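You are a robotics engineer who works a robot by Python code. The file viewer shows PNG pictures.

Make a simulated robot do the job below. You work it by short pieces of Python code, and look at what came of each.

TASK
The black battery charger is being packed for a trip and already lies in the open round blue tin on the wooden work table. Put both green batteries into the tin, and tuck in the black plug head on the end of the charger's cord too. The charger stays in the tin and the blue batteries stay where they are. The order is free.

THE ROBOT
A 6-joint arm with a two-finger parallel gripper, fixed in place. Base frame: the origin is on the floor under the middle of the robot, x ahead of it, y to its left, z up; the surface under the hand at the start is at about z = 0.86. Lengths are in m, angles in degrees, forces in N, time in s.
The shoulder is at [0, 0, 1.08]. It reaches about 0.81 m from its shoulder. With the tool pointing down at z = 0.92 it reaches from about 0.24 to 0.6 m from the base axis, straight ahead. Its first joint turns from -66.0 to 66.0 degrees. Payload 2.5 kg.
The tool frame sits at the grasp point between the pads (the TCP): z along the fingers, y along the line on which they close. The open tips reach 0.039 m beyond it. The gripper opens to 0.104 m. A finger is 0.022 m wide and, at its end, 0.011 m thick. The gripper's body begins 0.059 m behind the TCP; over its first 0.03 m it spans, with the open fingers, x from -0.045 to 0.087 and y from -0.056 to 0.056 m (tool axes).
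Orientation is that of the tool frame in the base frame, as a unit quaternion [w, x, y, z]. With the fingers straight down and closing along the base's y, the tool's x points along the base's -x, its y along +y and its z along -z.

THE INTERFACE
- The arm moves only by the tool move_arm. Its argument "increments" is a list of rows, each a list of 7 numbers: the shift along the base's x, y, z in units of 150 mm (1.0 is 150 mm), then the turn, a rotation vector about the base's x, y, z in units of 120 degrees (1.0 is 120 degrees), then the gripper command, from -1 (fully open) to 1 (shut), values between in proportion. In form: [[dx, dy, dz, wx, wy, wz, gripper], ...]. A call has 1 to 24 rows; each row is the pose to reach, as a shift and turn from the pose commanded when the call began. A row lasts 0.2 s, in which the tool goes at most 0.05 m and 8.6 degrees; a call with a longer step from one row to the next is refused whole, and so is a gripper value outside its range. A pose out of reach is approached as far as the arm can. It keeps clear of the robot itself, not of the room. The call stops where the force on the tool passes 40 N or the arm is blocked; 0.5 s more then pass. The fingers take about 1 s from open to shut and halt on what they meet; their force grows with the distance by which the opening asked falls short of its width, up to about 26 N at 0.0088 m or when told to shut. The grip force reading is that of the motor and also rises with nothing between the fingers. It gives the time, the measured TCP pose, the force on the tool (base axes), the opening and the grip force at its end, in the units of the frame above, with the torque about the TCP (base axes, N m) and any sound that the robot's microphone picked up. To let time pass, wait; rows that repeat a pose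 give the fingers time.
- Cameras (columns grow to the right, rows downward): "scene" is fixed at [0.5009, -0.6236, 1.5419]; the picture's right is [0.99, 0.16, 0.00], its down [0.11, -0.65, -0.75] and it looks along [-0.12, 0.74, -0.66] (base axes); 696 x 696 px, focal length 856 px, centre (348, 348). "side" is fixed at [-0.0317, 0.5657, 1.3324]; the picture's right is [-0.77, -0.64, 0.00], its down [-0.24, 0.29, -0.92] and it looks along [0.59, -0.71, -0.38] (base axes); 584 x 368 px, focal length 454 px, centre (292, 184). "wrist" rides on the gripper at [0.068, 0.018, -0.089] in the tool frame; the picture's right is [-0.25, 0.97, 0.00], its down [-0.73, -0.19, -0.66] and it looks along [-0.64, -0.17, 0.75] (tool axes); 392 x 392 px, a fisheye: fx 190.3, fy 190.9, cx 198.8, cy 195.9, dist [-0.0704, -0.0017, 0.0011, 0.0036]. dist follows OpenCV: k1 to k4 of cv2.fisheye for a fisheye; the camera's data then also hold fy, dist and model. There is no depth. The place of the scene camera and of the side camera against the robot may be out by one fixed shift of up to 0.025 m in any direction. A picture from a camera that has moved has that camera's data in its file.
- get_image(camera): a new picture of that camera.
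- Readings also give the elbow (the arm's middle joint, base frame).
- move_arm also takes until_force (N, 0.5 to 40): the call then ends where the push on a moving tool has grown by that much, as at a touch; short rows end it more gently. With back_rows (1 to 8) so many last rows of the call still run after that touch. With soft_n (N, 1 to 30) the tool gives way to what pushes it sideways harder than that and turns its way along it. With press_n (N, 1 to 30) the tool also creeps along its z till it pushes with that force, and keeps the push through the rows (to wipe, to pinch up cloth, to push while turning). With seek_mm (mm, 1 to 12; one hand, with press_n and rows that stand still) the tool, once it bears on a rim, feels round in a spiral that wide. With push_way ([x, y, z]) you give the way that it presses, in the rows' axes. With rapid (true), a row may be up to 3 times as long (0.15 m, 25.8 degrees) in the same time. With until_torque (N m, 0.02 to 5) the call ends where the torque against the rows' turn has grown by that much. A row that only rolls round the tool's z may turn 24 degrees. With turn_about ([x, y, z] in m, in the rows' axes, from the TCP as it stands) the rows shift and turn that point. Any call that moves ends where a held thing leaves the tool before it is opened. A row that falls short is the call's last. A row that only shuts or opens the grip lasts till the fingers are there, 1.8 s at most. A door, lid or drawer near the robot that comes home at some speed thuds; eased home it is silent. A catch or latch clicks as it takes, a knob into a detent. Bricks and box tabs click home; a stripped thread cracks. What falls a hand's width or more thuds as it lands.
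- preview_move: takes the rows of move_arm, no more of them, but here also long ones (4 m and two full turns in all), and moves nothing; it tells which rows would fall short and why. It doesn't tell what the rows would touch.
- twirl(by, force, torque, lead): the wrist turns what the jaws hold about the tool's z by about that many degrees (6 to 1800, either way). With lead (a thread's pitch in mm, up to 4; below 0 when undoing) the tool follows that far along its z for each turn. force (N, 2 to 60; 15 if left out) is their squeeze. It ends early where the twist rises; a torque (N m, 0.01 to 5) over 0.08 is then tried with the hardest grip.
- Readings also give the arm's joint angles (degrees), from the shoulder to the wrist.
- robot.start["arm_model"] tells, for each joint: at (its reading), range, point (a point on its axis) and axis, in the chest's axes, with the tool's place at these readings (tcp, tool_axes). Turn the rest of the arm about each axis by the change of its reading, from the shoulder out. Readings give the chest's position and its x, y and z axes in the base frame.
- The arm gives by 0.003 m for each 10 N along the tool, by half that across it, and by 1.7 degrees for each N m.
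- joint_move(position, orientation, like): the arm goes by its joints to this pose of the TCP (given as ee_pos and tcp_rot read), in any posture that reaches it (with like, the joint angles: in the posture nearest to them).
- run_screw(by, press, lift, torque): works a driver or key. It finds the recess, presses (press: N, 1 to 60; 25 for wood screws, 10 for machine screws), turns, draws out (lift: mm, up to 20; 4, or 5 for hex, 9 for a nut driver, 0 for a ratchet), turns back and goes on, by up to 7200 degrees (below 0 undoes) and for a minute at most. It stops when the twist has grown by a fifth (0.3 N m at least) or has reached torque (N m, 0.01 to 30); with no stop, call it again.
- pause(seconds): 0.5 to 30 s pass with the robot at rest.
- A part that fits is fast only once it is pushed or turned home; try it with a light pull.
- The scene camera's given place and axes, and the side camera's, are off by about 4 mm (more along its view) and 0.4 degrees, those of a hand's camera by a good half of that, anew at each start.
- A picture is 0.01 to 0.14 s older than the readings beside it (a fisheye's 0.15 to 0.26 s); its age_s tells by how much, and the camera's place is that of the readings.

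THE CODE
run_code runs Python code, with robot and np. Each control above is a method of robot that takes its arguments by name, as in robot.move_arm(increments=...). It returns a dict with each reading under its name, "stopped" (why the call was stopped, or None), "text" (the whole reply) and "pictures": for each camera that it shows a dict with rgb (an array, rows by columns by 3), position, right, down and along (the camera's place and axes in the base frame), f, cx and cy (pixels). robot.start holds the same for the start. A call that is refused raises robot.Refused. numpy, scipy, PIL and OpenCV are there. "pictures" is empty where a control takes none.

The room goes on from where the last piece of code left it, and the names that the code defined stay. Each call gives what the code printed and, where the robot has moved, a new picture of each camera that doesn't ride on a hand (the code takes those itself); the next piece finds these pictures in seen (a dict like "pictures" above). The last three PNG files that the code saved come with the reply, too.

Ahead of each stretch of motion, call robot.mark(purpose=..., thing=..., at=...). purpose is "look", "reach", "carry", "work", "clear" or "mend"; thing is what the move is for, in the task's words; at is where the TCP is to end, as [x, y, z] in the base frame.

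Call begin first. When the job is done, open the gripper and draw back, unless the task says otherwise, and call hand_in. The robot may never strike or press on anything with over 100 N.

Request:
begin()

```text
The code runs in /workdir/runs/start0.
clock: 0.0
ee_pos: [0.3456, -0.0857, 1.2015]
tcp_rot: [0.0, 0.0, 1.0, 0.0]
force: [0.2, -0.6, 0.2]
moment: [0.01, 0.0, 0.03]
opening: 0.1039
gripper_force: 0.1
joint angles: [14.1, 10.1, 0.0, 83.9, -32.6, 104.0, -46.7]
elbow: [0.0811, -0.0205, 1.4006]
chest position: [0.0004, -0.0, 1.0797]
chest axes: [[1.0, 0.0, 0.0], [0.0, 1.0, 0.0], [0.0, 0.0, 1.0]]
at 0 s; pictures: scene, side
```

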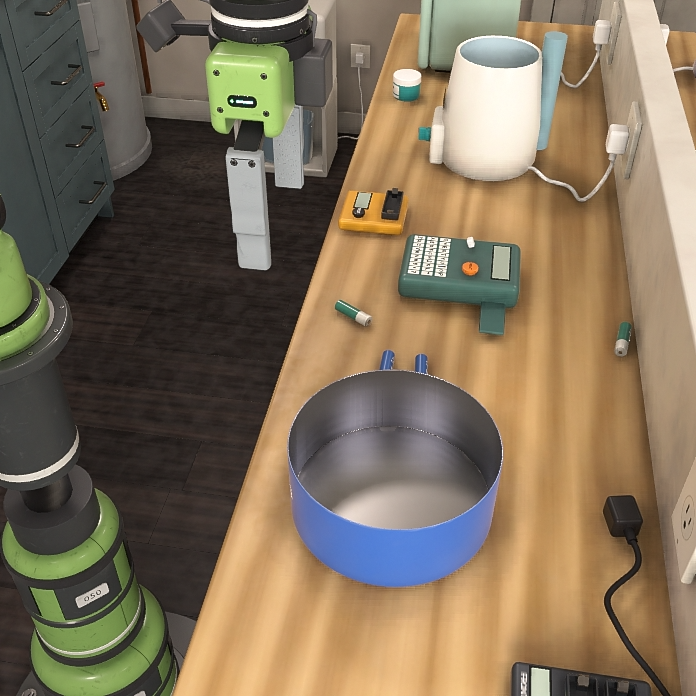

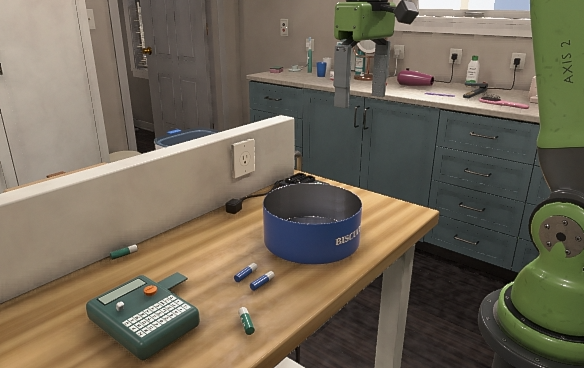

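```python
from PIL import Image
import cv2, json
print(robot.start.keys())
print({k:v for k,v in robot.start.items() if k not in('pictures',)})
P={}
for c in ['scene','side','wrist']:
    r=robot.get_image(camera=c)
    P[c]=r['pictures'][c]
    print(c,{k:v for k,v in P[c].items() if k!='rgb'})
def crop(p,box,s,name):
    im=Image.fromarray(p['rgb'] if isinstance(p,dict) else p).crop(box)
    im=im.resize((int(im.width*s),int(im.height*s)),Image.BICUBIC); im.save(name)
crop(P['scene'],(260,270,696,696),2.5,'a.png')
crop(P['side'],(80,140,400,350),4,'b.png')
crop(P['wrist'],(0,0,392,392),2.5,'c.png')
```

```text
dict_keys(['stopped', 'text', 'clock', 'ee_pos', 'tcp_rot', 'force', 'moment', 'opening', 'gripper_force', 'joint angles', 'elbow', 'chest position', 'chest axes', 'pictures', 'arm_model'])
{'stopped': None, 'text': 'clock: 0.0\nee_pos: [0.3456, -0.0857, 1.2015]\ntcp_rot: [0.0, 0.0, 1.0, 0.0]\nforce: [0.2, -0.6, 0.2]\nmoment: [0.01, 0.0, 0.03]\nopening: 0.1039\ngripper_force: 0.1\njoint angles: [14.1, 10.1, 0.0, 83.9, -32.6, 104.0, -46.7]\nelbow: [0.0811, -0.0205, 1.4006]\nchest position: [0.0004, -0.0, 1.0797]\nchest axes: [[1.0, 0.0, 0.0], [0.0, 1.0, 0.0], [0.0, 0.0, 1.0]]', 'clock': 0.0, 'ee_pos': [0.3456, -0.0857, 1.2015], 'tcp_rot': [0.0, 0.0, 1.0, 0.0], 'force': [0.2, -0.6, 0.2], 'moment': [0.01, 0.0, 0.03], 'opening': 0.1039, 'gripper_force': 0.1, 'joint angles': [14.1, 10.1, 0.0, 83.9, -32.6, 104.0, -46.7], 'elbow': [0.0811, -0.0205, 1.4006], 'chest position': [0.0004, -0.0, 1.0797], 'chest axes': [[1.0, 0.0, 0.0], [0.0, 1.0, 0.0], [0.0, 0.0, 1.0]], 'arm_model': {'at': [14.07, 10.06, 0.0, 83.87, -32.62, 103.99, -46.67], 'range': [[-64.0, 64.0], [-84.0, 118.0], [0.0, 0.0], [2.0, 147.0], [-164.0, 164.0], [-164.0, 164.0], [-172.0, 172.0]], 'point': [[0.0, 0.0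, -0.115], [0.0, 0.0, 0.0], [0.0168, -0.0042, 0.0975], [0.082, -0.0206, 0.3201], [0.1675, -0.042, 0.3415], [0.3451, -0.0865, 0.3289], [0.3452, -0.0865, 0.2649]], 'axis': [[0.0, 0.0, -1.0], [0.2432, 0.97, 0.0], [0.0, 0.0, 0.0], [0.2432, 0.97, 0.0], [0.9677, -0.2426, -0.0685], [0.6303, 0.5939, -0.5], [0.0003, 0.0, -1.0]], 'slides': [False, False, False, False, False, False, False], 'tcp': [0.3452, -0.0865, 0.1205], 'tool_axes': [[-1.0, 0.0004, -0.0003], [0.0004, 1.0, 0.0], [0.0003, 0.0, -1.0]]}}
scene {'position': array([ 0.5009, -0.6236,  1.5419]), 'right': array([0.9868, 0.1618, 0.    ]), 'down': array([ 0.1065, -0.6496, -0.7528]), 'along': array([-0.1218,  0.7429, -0.6583]), 'f': 856.3, 'cx': 348.0, 'cy': 348.0, 'age_s': 0.113}
side {'position': array([-0.0317,  0.5657,  1.3324]), 'right': array([-0.772 , -0.6357,  0.    ]), 'down': array([-0.2427,  0.2948, -0.9242]), 'along': array([ 0.5875, -0.7135, -0.3818]), 'f': 454.5, 'cx': 292.0, 'cy': 184.0, 'age_s': 0.105}
wrist {'position': array([ 0.2772, -0.0692,  1.2881]), 'right': array([0.2531, 0.9674, 0.001 ]), 'down': array([ 0.729 , -0.1914,  0.6572]), 'along': array([ 0.636 , -0.1657, -0.7537]), 'f': 190.3, 'cx': 198.8, 'cy': 195.9, 'fy': 190.9, 'dist': array([-0.0704, -0.0017,  0.0011,  0.0036]), 'model': 'fisheye', 'age_s': 0.204}
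at 0 s; pictures: a.png, b.png, c.png
```

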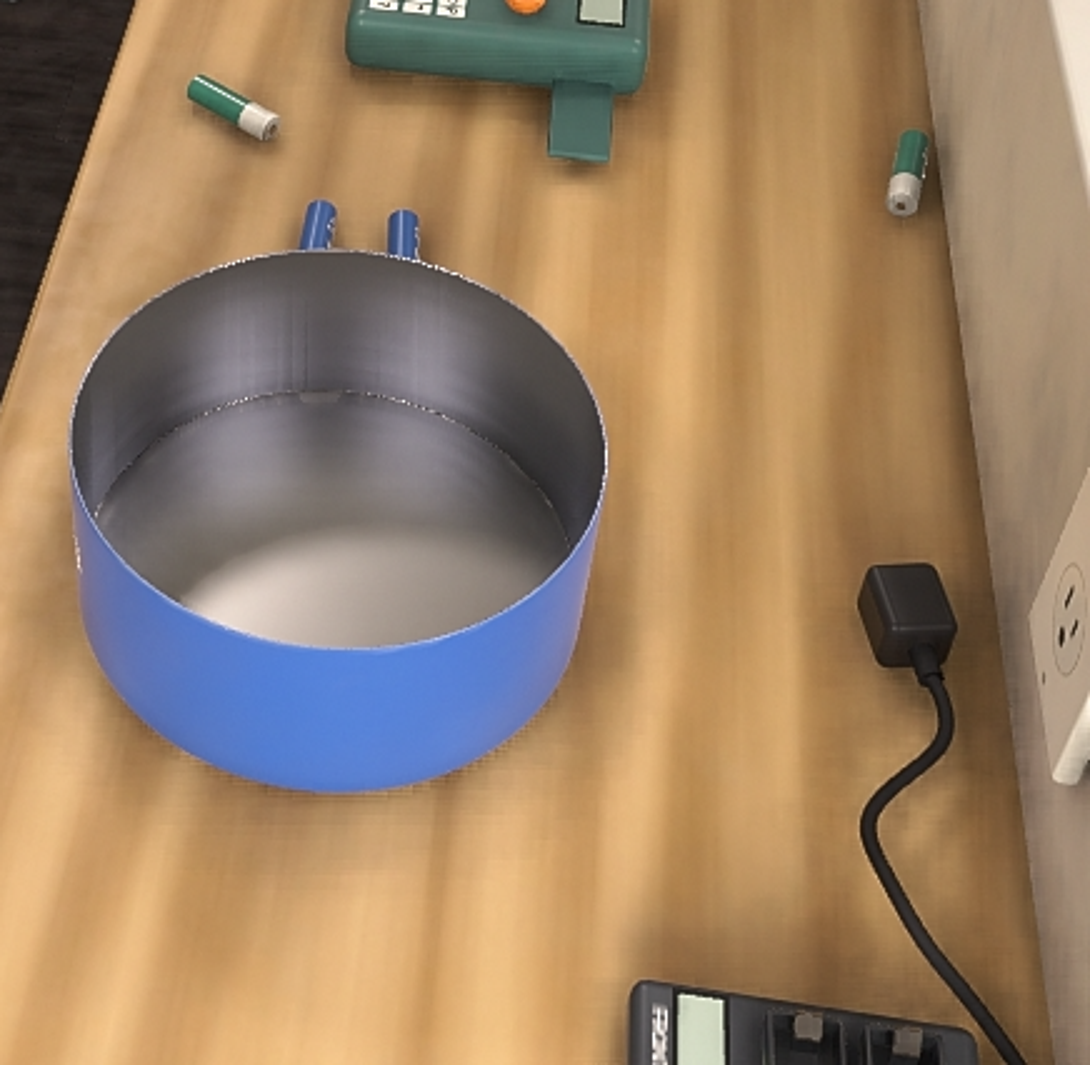

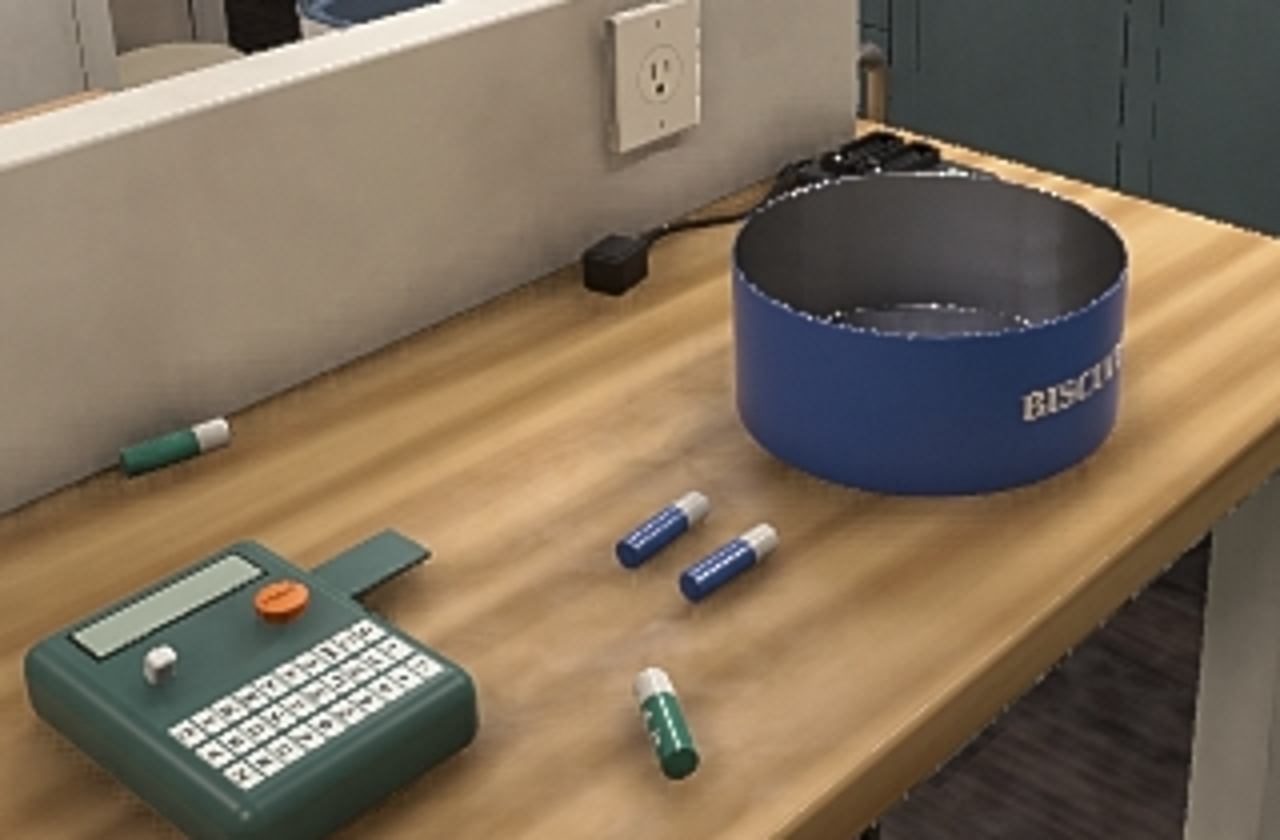

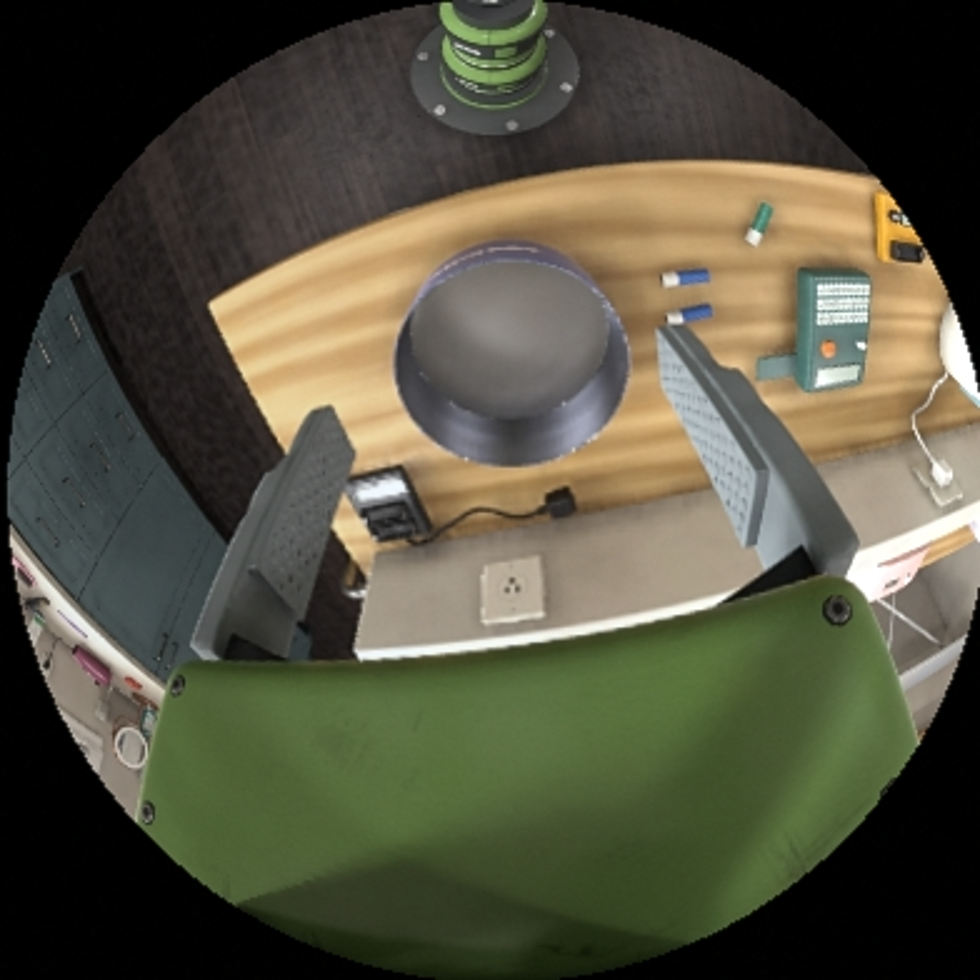

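```python
def ray(p,u,v):
    if p.get('model')=='fisheye':
        K=np.array([[p['f'],0,p['cx']],[0,p['fy'],p['cy']],[0,0,1.]])
        x=(u-p['cx'])/p['f']; y=(v-p['cy'])/p['fy']; td=np.hypot(x,y); k=p['dist']; t=td
        for _ in range(30):
            t=t-(t*(1+k[0]*t**2+k[1]*t**4+k[2]*t**6+k[3]*t**8)-td)/(1+3*k[0]*t**2+5*k[1]*t**4+7*k[2]*t**6+9*k[3]*t**8)
        d=np.array([x/td*np.sin(t),y/td*np.sin(t),np.cos(t)]) if td>1e-9 else np.array([0,0,1.])
    else:
        d=np.array([(u-p['cx'])/p['f'],(v-p['cy'])/p['f'],1.])
    w=d[0]*np.array(p['right'])+d[1]*np.array(p['down'])+d[2]*np.array(p['along'])
    return np.array(p['position'],float),w/np.linalg.norm(w)
def proj(p,X):
    X=np.atleast_2d(X)-np.array(p['position'])
    x=X@np.array(p['right']);y=X@np.array(p['down']);z=X@np.array(p['along'])
    if p.get('model')=='fisheye':
        r=np.hypot(x,y);t=np.arctan2(r,z);k=p['dist'];td=t*(1+k[0]*t**2+k[1]*t**4+k[2]*t**6+k[3]*t**8)
        return np.stack([p['cx']+p['f']*td*x/r,p['cy']+p['fy']*td*y/r],1)
    return np.stack([p['cx']+p['f']*x/z,p['cy']+p['f']*y/z],1)
def onz(p,u,v,z):
    o,d=ray(p,u,v);return o+d*(z-o[2])/d[2]
def tri(obs):
    A=np.zeros((3,3));b=np.zeros(3);R=[]
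    for p,u,v in obs:
        o,d=ray(p,u,v);M=np.eye(3)-np.outer(d,d);A+=M;b+=M@o;R.append((o,M))
    X=np.linalg.solve(A,b);return X,[round(float(np.linalg.norm(M@(X-o))),4) for o,M in R]
from PIL import ImageDraw
def gcrop(p,box,s,name=None,step=10,pts=None,gamma=1.0):
    a=p['rgb'] if isinstance(p,dict) else p
    if gamma!=1: a=(255*(a/255.)**gamma).astype(np.uint8)
    im=Image.fromarray(a).crop(box)
    im=im.resize((int(im.width*s),int(im.height*s)),Image.BICUBIC)
    d=ImageDraw.Draw(im)
    for u in range((box[0]//step+1)*step,box[2],step):
        x=(u-box[0]+.5)*s; d.line([(x,0),(x,8)],fill=(255,0,0)); d.text((x+2,8),str(u),fill=(255,0,0))
    for v in range((box[1]//step+1)*step,box[3],step):
        y=(v-box[1]+.5)*s; d.line([(0,y),(8,y)],fill=(255,0,0)); d.text((10,y-5),str(v),fill=(255,0,0))
    if pts is not None:
        for u,v in pts:
            x=(u-box[0]+.5)*s;y=(v-box[1]+.5)*s; d.ellipse([x-2,y-2,x+2,y+2],fill=(255,0,255))
    if name: im.save(name)
    return im
def avg(cam,n=6):
    ps=[robot.get_image(camera=cam)['pictures'][cam] for _ in range(n)]
    p=dict(ps[0]); p['rgb']=np.mean([q['rgb'] for q in ps],0).round().astype(np.uint8); return p
P0={c:avg(c) for c in ['scene','side','wrist']}
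gcrop(P0['wrist'],(125,170,245,260),9,'a.png',gamma=.7)
gcrop(P0['scene'],(490,480,696,696),5,'b.png',gamma=.7)
gcrop(P0['side'],(215,160,335,220),9,'c.png',gamma=.6)
for n,(a,b,c) in {'g1':((353,313),(247,320),(303.5,89.5)),'plug':((622,515),(233.5,206),(224,201))}.items():
    print(n,onz(P0['scene'],*a,.87),onz(P0['side'],*b,.87),onz(P0['wrist'],*c,.87),tri([(P0['scene'],*a),(P0['side'],*b)]))
print(tri([(P0['scene'],623.5,339),(P0['side'],123.7,251.5)]))
```

```text
g1 [0.37199671 0.20126713 0.87      ] [0.38361651 0.17072824 0.87      ] [0.36675014 0.16782473 0.87      ] (array([0.37329441, 0.18272541, 0.88380567]), [0.0018, 0.0018])
plug [ 0.68009873 -0.06614057  0.87      ] [ 0.70018422 -0.10362072  0.87      ] [ 0.66888471 -0.09294503  0.87      ] (array([ 0.6752432 , -0.08018969,  0.88633192]), [0.0006, 0.0006])
(array([0.69729103, 0.18849829, 0.88186408]), [0.0013, 0.0013])
at 0 s; pictures: a.png, b.png, c.png
```

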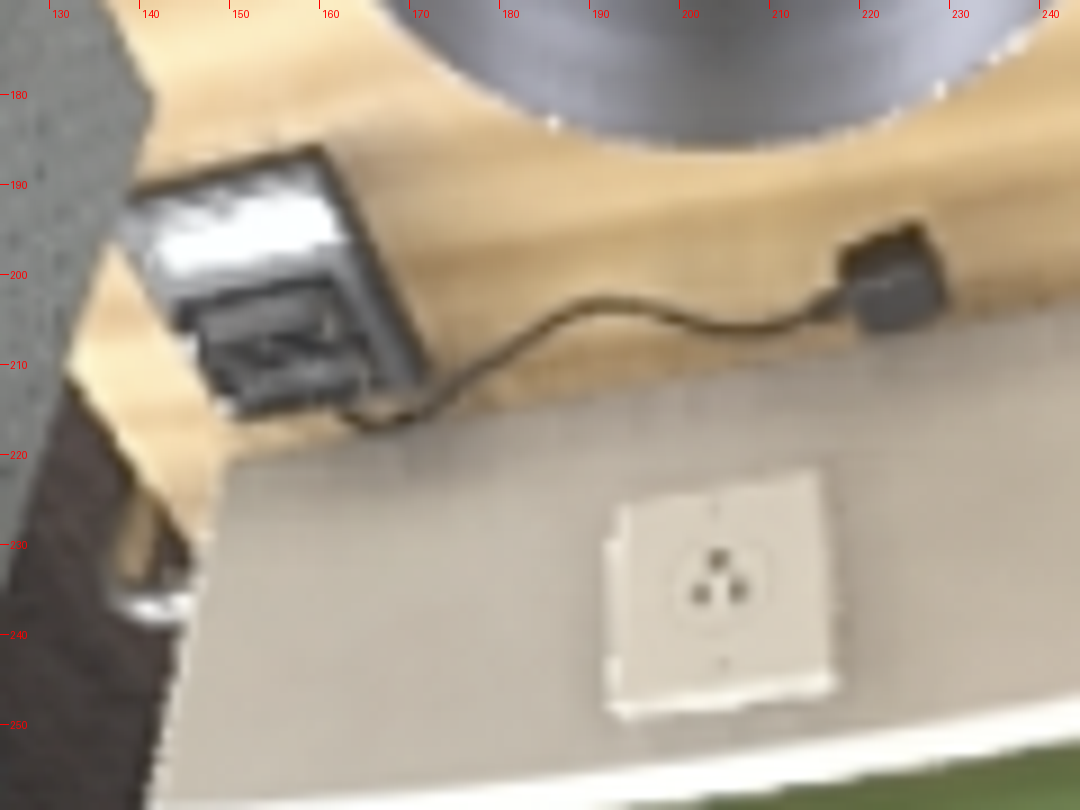

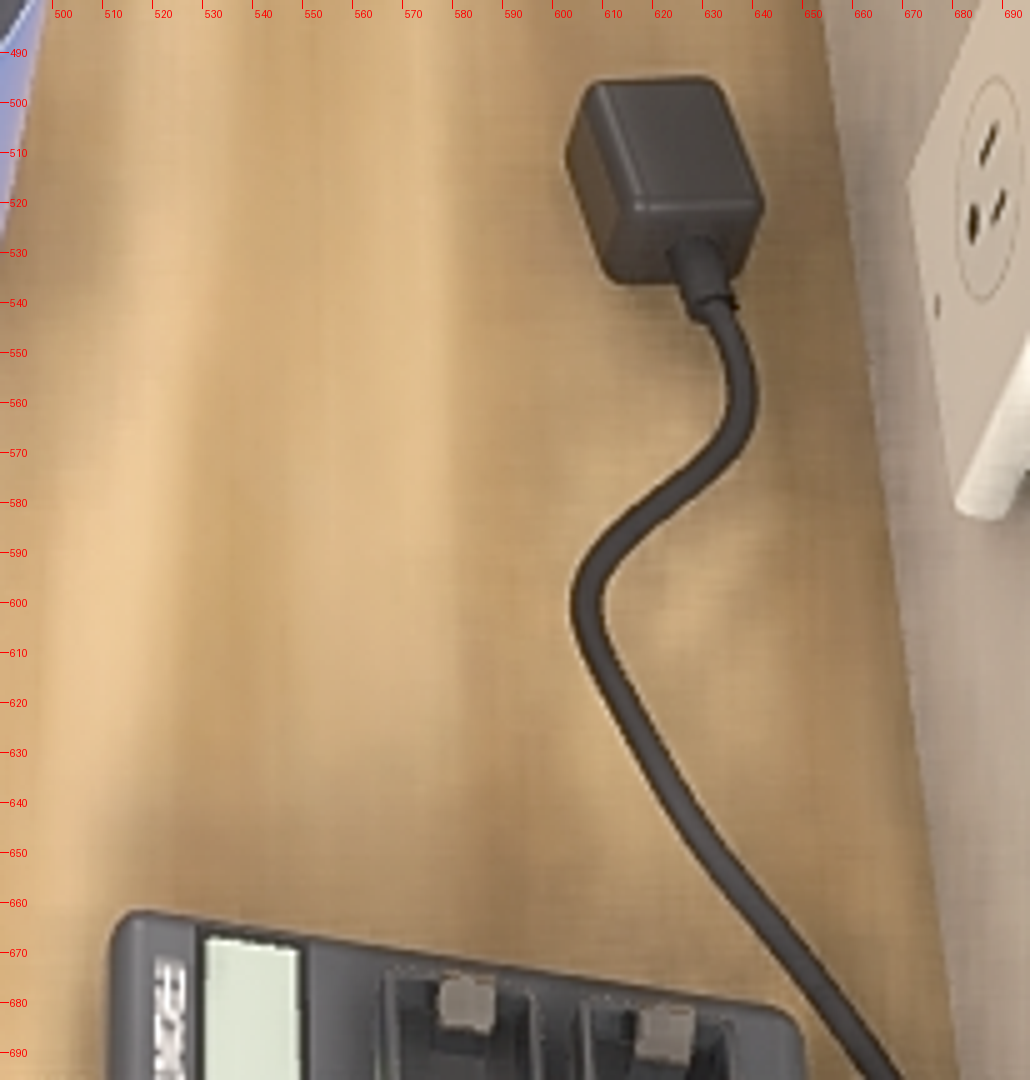

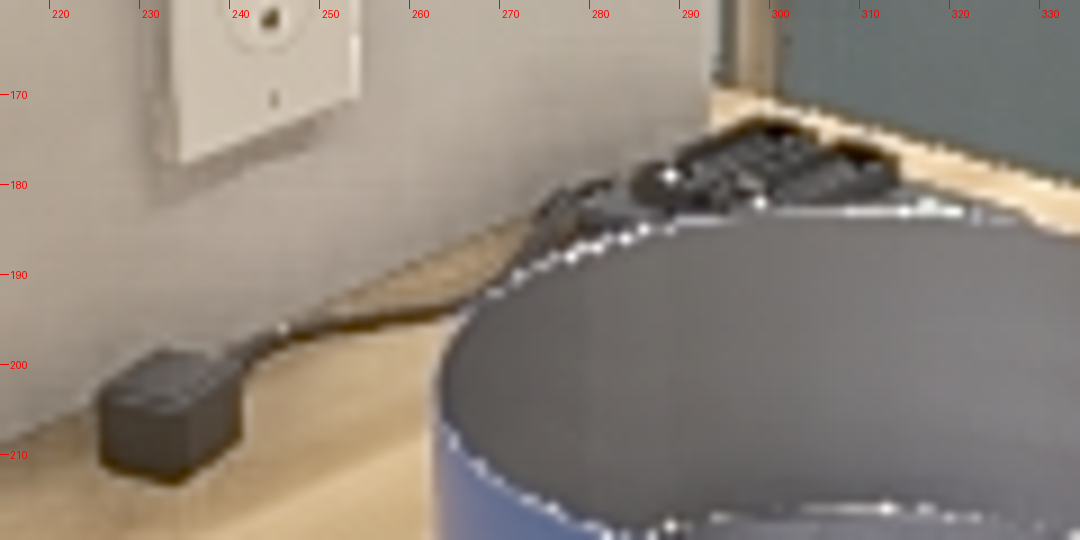

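```python
T=np.array(robot.start['ee_pos'])
tips=np.array([T+[sx*.011,sy*(.052+t),-.039] for sx in(-1,1) for sy in(-1,1) for t in(0,.011)])
gcrop(P0['scene'],(215,140,325,285),7,'a.png',pts=proj(P0['scene'],tips))
gcrop(P0['side'],(320,30,405,120),10,'b.png',pts=proj(P0['side'],tips),gamma=.7)
print(np.c_[tips,proj(P0['scene'],tips),proj(P0['side'],tips)].round(3))
gcrop(P0['wrist'],(240,70,360,165),9,'c.png')
```

```text
[[ 3.35000e-01 -1.38000e-01  1.16200e+00  2.31989e+02  2.83214e+02
   3.87538e+02  1.03067e+02]
 [ 3.35000e-01 -1.49000e-01  1.16200e+00  2.28020e+02  2.92189e+02
   3.90612e+02  1.02005e+02]
 [ 3.35000e-01 -3.40000e-02  1.16200e+00  2.64989e+02  2.08601e+02
   3.55098e+02  1.14270e+02]
 [ 3.35000e-01 -2.30000e-02  1.16200e+00  2.68063e+02  2.01650e+02
   3.51264e+02  1.15594e+02]
 [ 3.57000e-01 -1.38000e-01  1.16200e+00  2.61081e+02  2.86131e+02
   3.76273e+02  1.01330e+02]
 [ 3.57000e-01 -1.49000e-01  1.16200e+00  2.57478e+02  2.95183e+02
   3.79408e+02  1.00302e+02]
 [ 3.57000e-01 -3.40000e-02  1.16200e+00  2.91021e+02  2.10915e+02
   3.43255e+02  1.12153e+02]
 [ 3.57000e-01 -2.30000e-02  1.16200e+00  2.93809e+02  2.03912e+02
   3.39361e+02  1.13430e+02]]
at 0 s; pictures: a.png, b.png, c.png
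```

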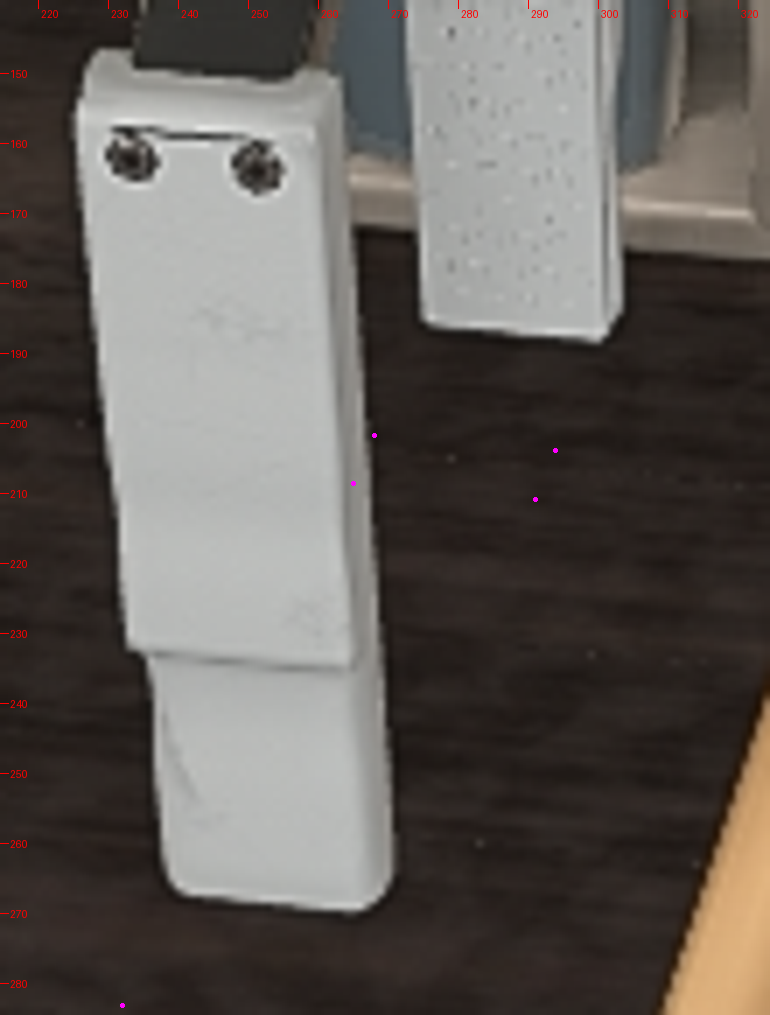

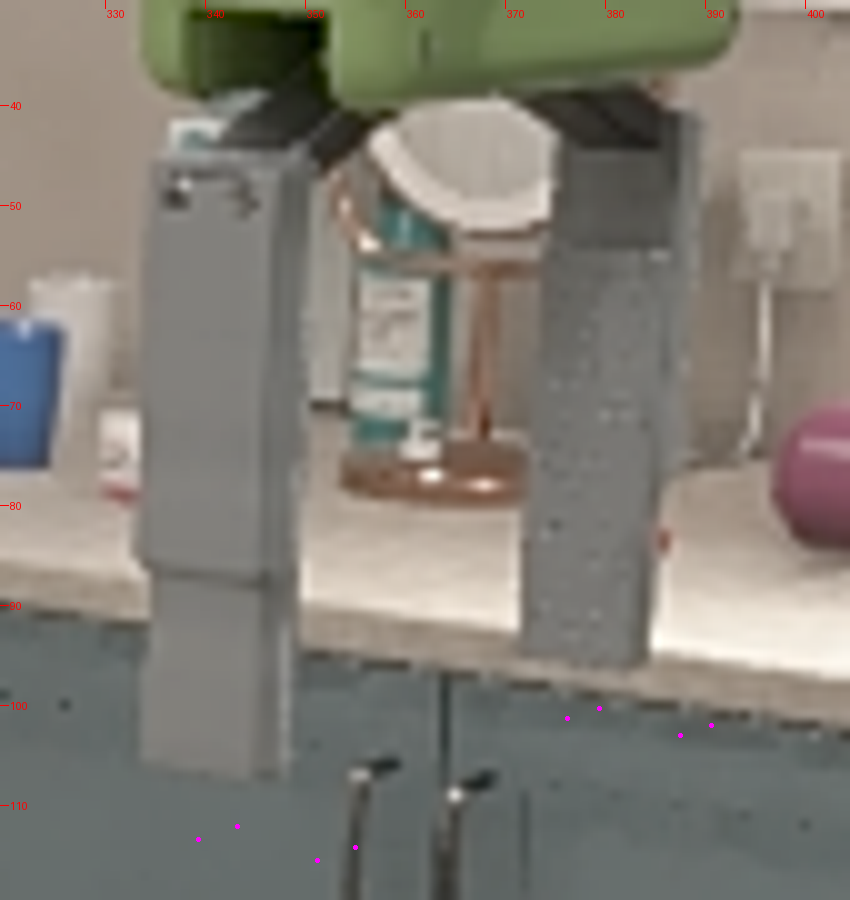

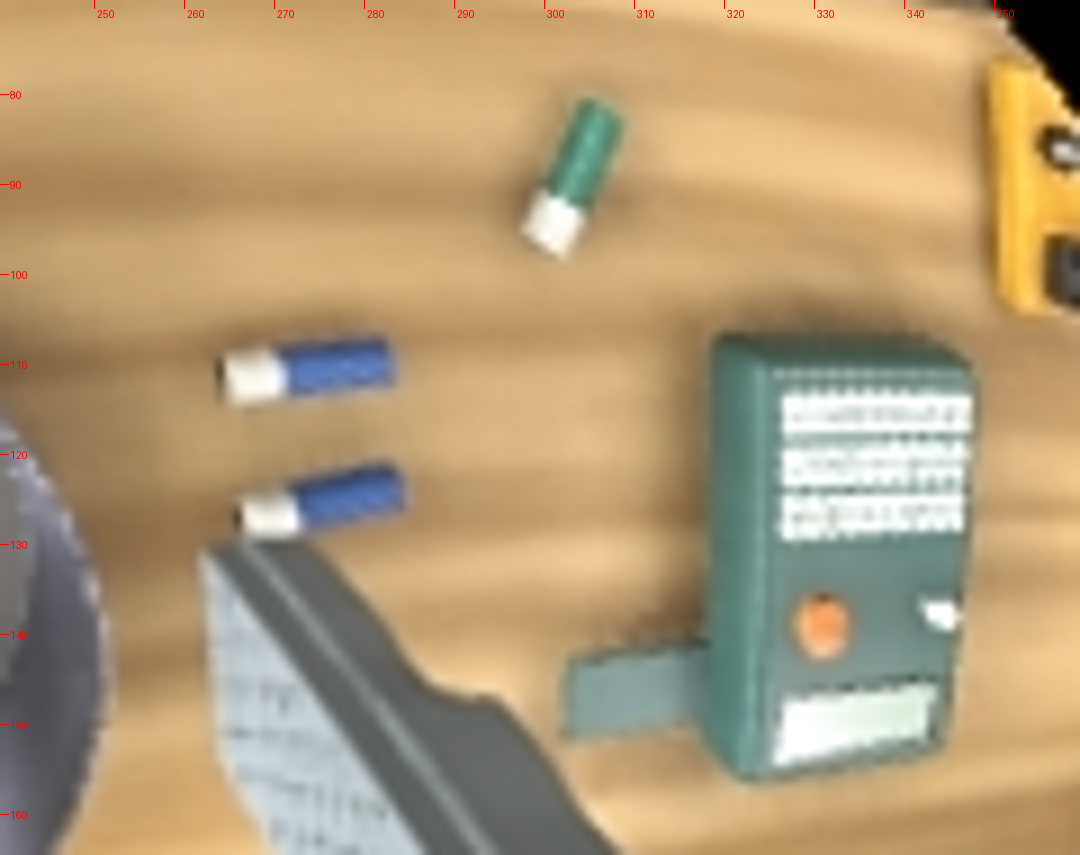

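```python
gcrop(P0['scene'],(325,225,535,385),5,'a.png')
gcrop(P0['side'],(80,235,290,365),5,'b.png')
a=gcrop(P0['scene'],(600,305,650,370),9); b=gcrop(P0['side'],(100,232,150,270),9); c=gcrop(P0['side'],(222,132,265,185),7)
im=Image.new('RGB',(920,720)); im.paste(a,(0,0)); im.paste(b,(460,0)); im.paste(c,(460,345)); im.save('c.png')
```

```text
at 0 s; pictures: a.png, b.png, c.png
```

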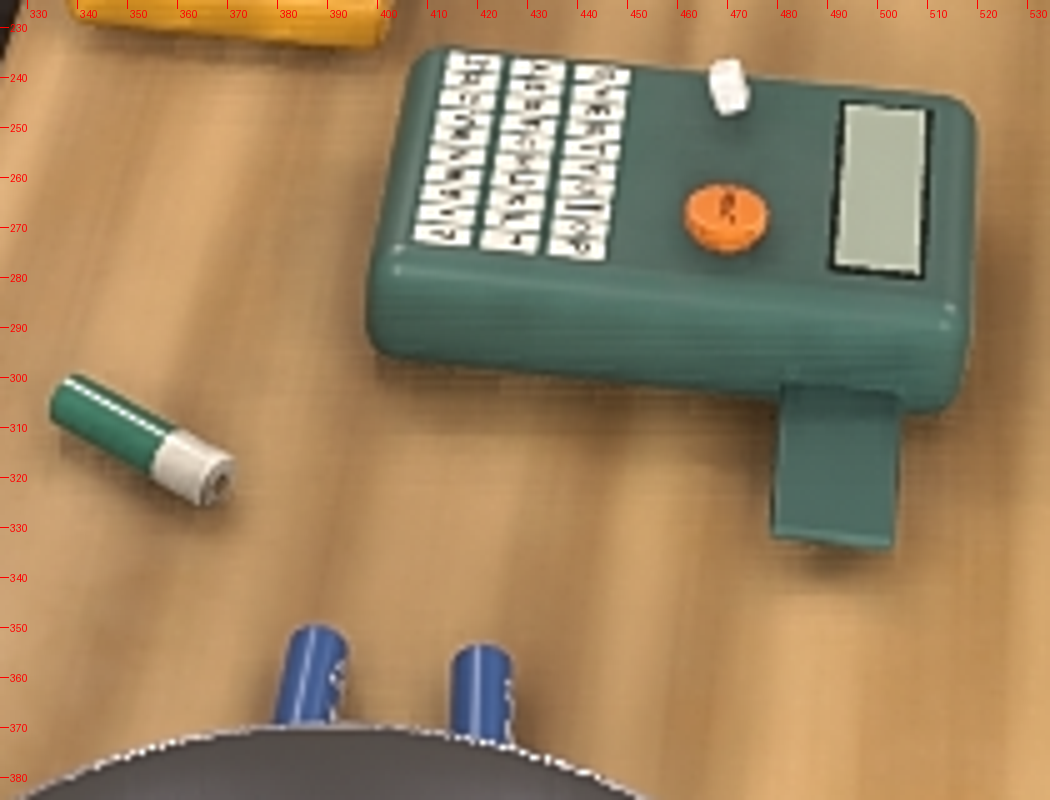

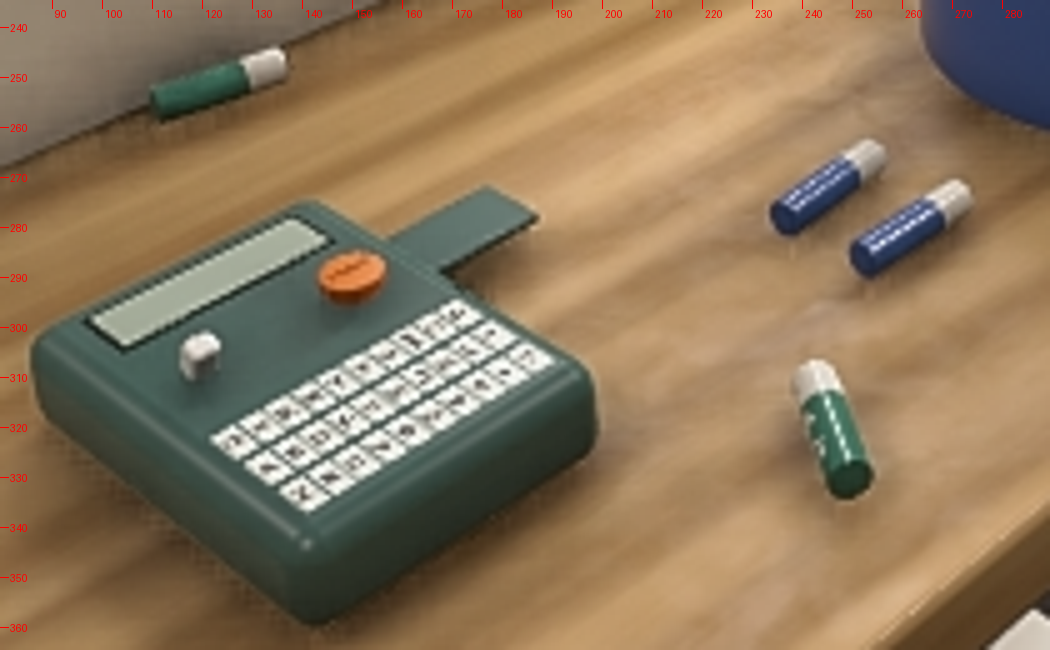

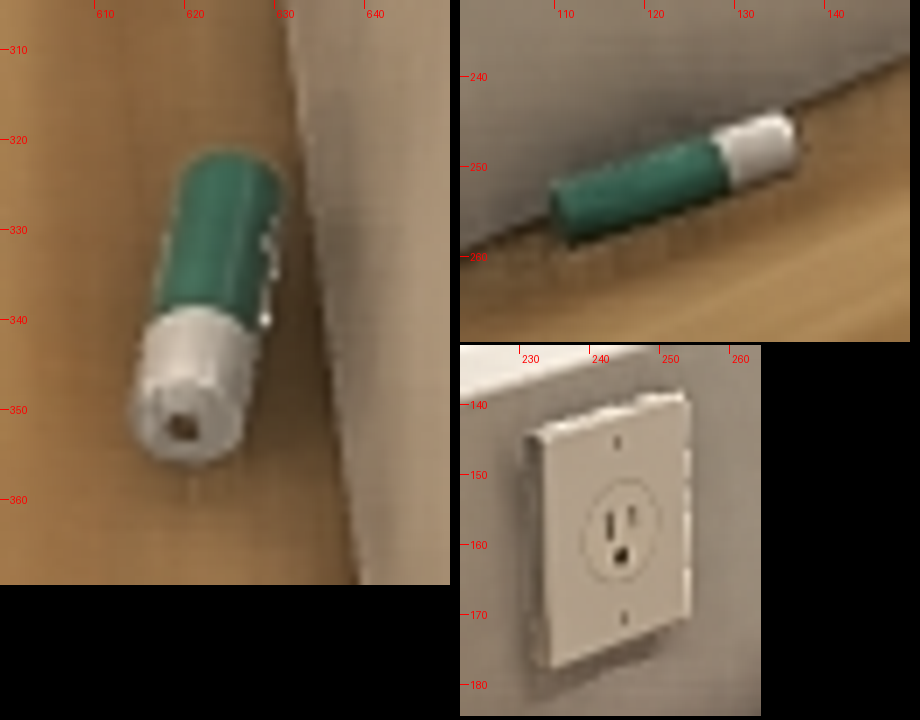

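```python
from scipy.optimize import least_squares
from scipy.spatial.transform import Rotation as Rot, Slerp
def q2R(q): return Rot.from_quat([q[1],q[2],q[3],q[0]])
def R2q(R): q=R.as_quat(); return [float(q[3]),float(q[0]),float(q[1]),float(q[2])]
V={'scene':P0['scene'],'side':P0['side'],'w0':P0['wrist']}
known=[('scene',T+[-.011,.052,-.039],274.7,186.3),('scene',T+[.011,.052,-.039],300.7,188.5),
('scene',T+[-.011,-.063,-.039],238.3,267.6),('scene',T+[.011,-.063,-.039],267.3,270.3),
('side',T+[-.011,-.052,-.039],383.3,96),('side',T+[.011,-.052,-.039],371.5,94.5),('side',T+[-.011,.063,-.039],346,107.8),('side',T+[.011,.063,-.039],333.5,105.6)]
LM={'orange':{'scene':(469.7,266.5),'side':(150,288.7),'w0':(331.3,139)},
'lcd1':{'scene':(493.5,245.3),'side':(104.7,303.8),'w0':(342.5,145.3)},
'lcd2':{'scene':(509.7,246.5),'side':(97.3,298.8),'w0':(341,152)},
'lcd3':{'scene':(508.5,279),'side':(137.8,278),'w0':(325.5,154.5)},
'lcd4':{'scene':(491.4,277.6),'side':(145.3,282.2),'w0':(326.5,147.3)},
'tab1':{'scene':(478.8,331),'side':(187.3,277.8),'w0':(302.6,143)},
'tab2':{'scene':(503,333),'side':(177,271.5),'w0':(302.2,151.7)},
'kb1':{'scene':(407,272.5),'side':(190.5,306.3),'w0':(326.3,113.2)},
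'kb2':{'scene':(445.5,276),'side':(171,294),'w0':(326.3,129.5)},
'g1p':{'scene':(367.5,320.5),'side':(241.7,310.3),'w0':(300,96.5)},
'g1m':{'scene':(338,304),'side':(249.5,330.3),'w0':(306.3,82)},
'g2p':{'scene':(620.3,351),'side':(135.3,247)},
'g2m':{'scene':(625.2,326),'side':(111.3,255.2)},
'b1m':{'scene':(388.3,354.5),'side':(252.7,286.7),'w0':(282.5,109.5)},
'b2m':{'scene':(421,358),'side':(236.7,278.3),'w0':(283.5,123.5)},
'gnd':{'scene':(684.2,524.2),'side':(244.5,161.6),'w0':(204.3,231.7)},
'scr':{'scene':(677,541.7),'side':(245,170.5),'w0':(203.8,226)},
'plugtop':{'scene':(624.3,507.8),'side':(233.3,202),'w0':(224.3,202.7)},
}
def corr(p,c,wrist=False):
    q=dict(p); A=np.array([p['right'],p['down'],p['along']]).T
    if wrist:
        q['position']=p['position']+A@c[:3]; A2=A@Rot.from_rotvec(c[3:6]).as_matrix()
    else:
        q['position']=p['position']+c[:3]; A2=Rot.from_rotvec(c[3:6]).as_matrix()@A
    q['right'],q['down'],q['along']=A2.T; return q
def cams(x):
    out={}
    for n,p in V.items():
        if n.startswith('scene'): out[n]=corr(p,x[3:9]+np.r_[x[:3],0,0,0])
        elif n.startswith('side'): out[n]=corr(p,x[9:15]+np.r_[x[:3],0,0,0])
        else: out[n]=corr(p,x[15:21],True)
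    return out
def bundle(verbose=True):
    global CX,C,PT
    names=list(LM)
    x0=np.r_[np.zeros(21),np.concatenate([tri([(V[c],*uv) for c,uv in LM[n].items()])[0] for n in names])]
    def res(x):
        C=cams(x); r=[x[:3]/.02,x[3:6]/.004,x[6:9]/.007,x[9:12]/.004,x[12:15]/.007,x[15:18]/.0025,x[18:21]/.004]
        for c,X,u,v in known: r.append((proj(C[c],X)[0]-[u,v])/1.0)
        for i,n in enumerate(names):
            for c,uv in LM[n].items(): r.append((proj(C[c],x[21+3*i:24+3*i])[0]-uv)/.6)
        return np.concatenate(r)
    s=least_squares(res,x0,loss='soft_l1'); CX=s.x[:21]; C=cams(CX)
    PT={n:s.x[21+3*i:24+3*i] for i,n in enumerate(names)}
    if verbose:
        print(CX.round(4), s.cost)
        for n in names: print(n,PT[n].round(4),{c:(proj(C[c],PT[n])[0]-uv).round(1).tolist() for c,uv in LM[n].items()})
        for c,X,u,v in known: print(c,(proj(C[c],X)[0]-[u,v]).round(1))
np.set_printoptions(suppress=True,linewidth=160)
bundle()
print(np.linalg.norm(PT['g1p']-PT['g1m']),np.linalg.norm(PT['g2p']-PT['g2m']))
gcrop(P0['scene'],(275,355,515,595),4.3,'a.png')
gcrop(P0['side'],(255,170,370,270),8,'b.png')
gcrop(P0['wrist'],(150,90,260,195),8,'c.png')
```

```text
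[-0.0053 -0.0075 -0.0115 -0.0003 -0.0004 -0.0004 -0.0063 -0.0013  0.0021  0.0001  0.0001 -0.     -0.0012  0.0052 -0.0001  0.0008  0.0016 -0.0008 -0.0006
  0.004   0.0013] 8.71749131797771
orange [0.5029 0.2443 0.9011] {'scene': [-0.1, -0.1], 'side': [-0.0, 0.1], 'w0': [-0.3, 0.5]}
lcd1 [0.5308 0.3046 0.8946] {'scene': [-0.0, 0.1], 'side': [0.0, -0.0], 'w0': [0.4, 0.1]}
lcd2 [0.5516 0.305  0.8945] {'scene': [0.0, 0.3], 'side': [-0.1, -0.3], 'w0': [1.2, -0.6]}
lcd3 [0.552  0.2346 0.8947] {'scene': [0.1, 0.1], 'side': [-0.0, -0.2], 'w0': [0.5, -0.6]}
lcd4 [0.531  0.2342 0.8949] {'scene': [0.1, -0.1], 'side': [0.2, 0.2], 'w0': [0.1, 0.3]}
tab1 [0.5219 0.1606 0.869 ] {'scene': [0.0, -0.1], 'side': [-0.0, 0.1], 'w0': [-0.4, 0.0]}
tab2 [0.5502 0.1606 0.8697] {'scene': [-0.1, -0.0], 'side': [-0.0, 0.1], 'w0': [-0.1, 0.3]}
kb1 [0.4272 0.2271 0.8952] {'scene': [0.0, -0.1], 'side': [0.1, 0.1], 'w0': [0.0, 0.1]}
kb2 [0.4746 0.2273 0.8953] {'scene': [-0.2, 0.1], 'side': [-0.3, -0.1], 'w0': [-0.2, 0.2]}
g1p [0.3882 0.1604 0.8672] {'scene': [0.3, -0.1], 'side': [0.5, 0.2], 'w0': [0.1, 0.1]}
g1m [0.3474 0.1856 0.8673] {'scene': [0.2, 0.1], 'side': [0.1, -0.0], 'w0': [0.3, -0.3]}
g2p [0.6868 0.1558 0.8654] {'scene': [0.1, -0.1], 'side': [0.2, 0.2]}
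g2m [0.6954 0.2022 0.8659] {'scene': [-0.1, 0.1], 'side': [-0.1, -0.1]}
b1m [0.4205 0.1043 0.8663] {'scene': [-0.1, -0.1], 'side': [-0.3, -0.0], 'w0': [-0.4, 0.0]}
b2m [0.4586 0.1043 0.8664] {'scene': [-0.0, -0.0], 'side': [-0.1, -0.0], 'w0': [-0.2, -0.1]}
gnd [ 0.6982 -0.1596  0.9531] {'scene': [0.0, -0.0], 'side': [0.2, 0.1], 'w0': [0.1, 0.0]}
scr [ 0.698  -0.1606  0.9304] {'scene': [0.1, -0.1], 'side': [0.3, 0.0], 'w0': [0.1, -0.3]}
plugtop [ 0.6701 -0.0901  0.8806] {'scene': [-0.1, 0.1], 'side': [-0.3, -0.1], 'w0': [0.0, 0.1]}
scene [-0.4 -0.3]
scene [-0.2 -0.2]
scene [-0.1  0.1]
scene [0.5 0.4]
side [-0.5 -0. ]
side [-0.  -0.2]
side [-0.4 -0.1]
side [ 0.2 -0. ]
0.04791029427391355 0.04720099292367083
at 0 s; pictures: a.png, b.png, c.png
```

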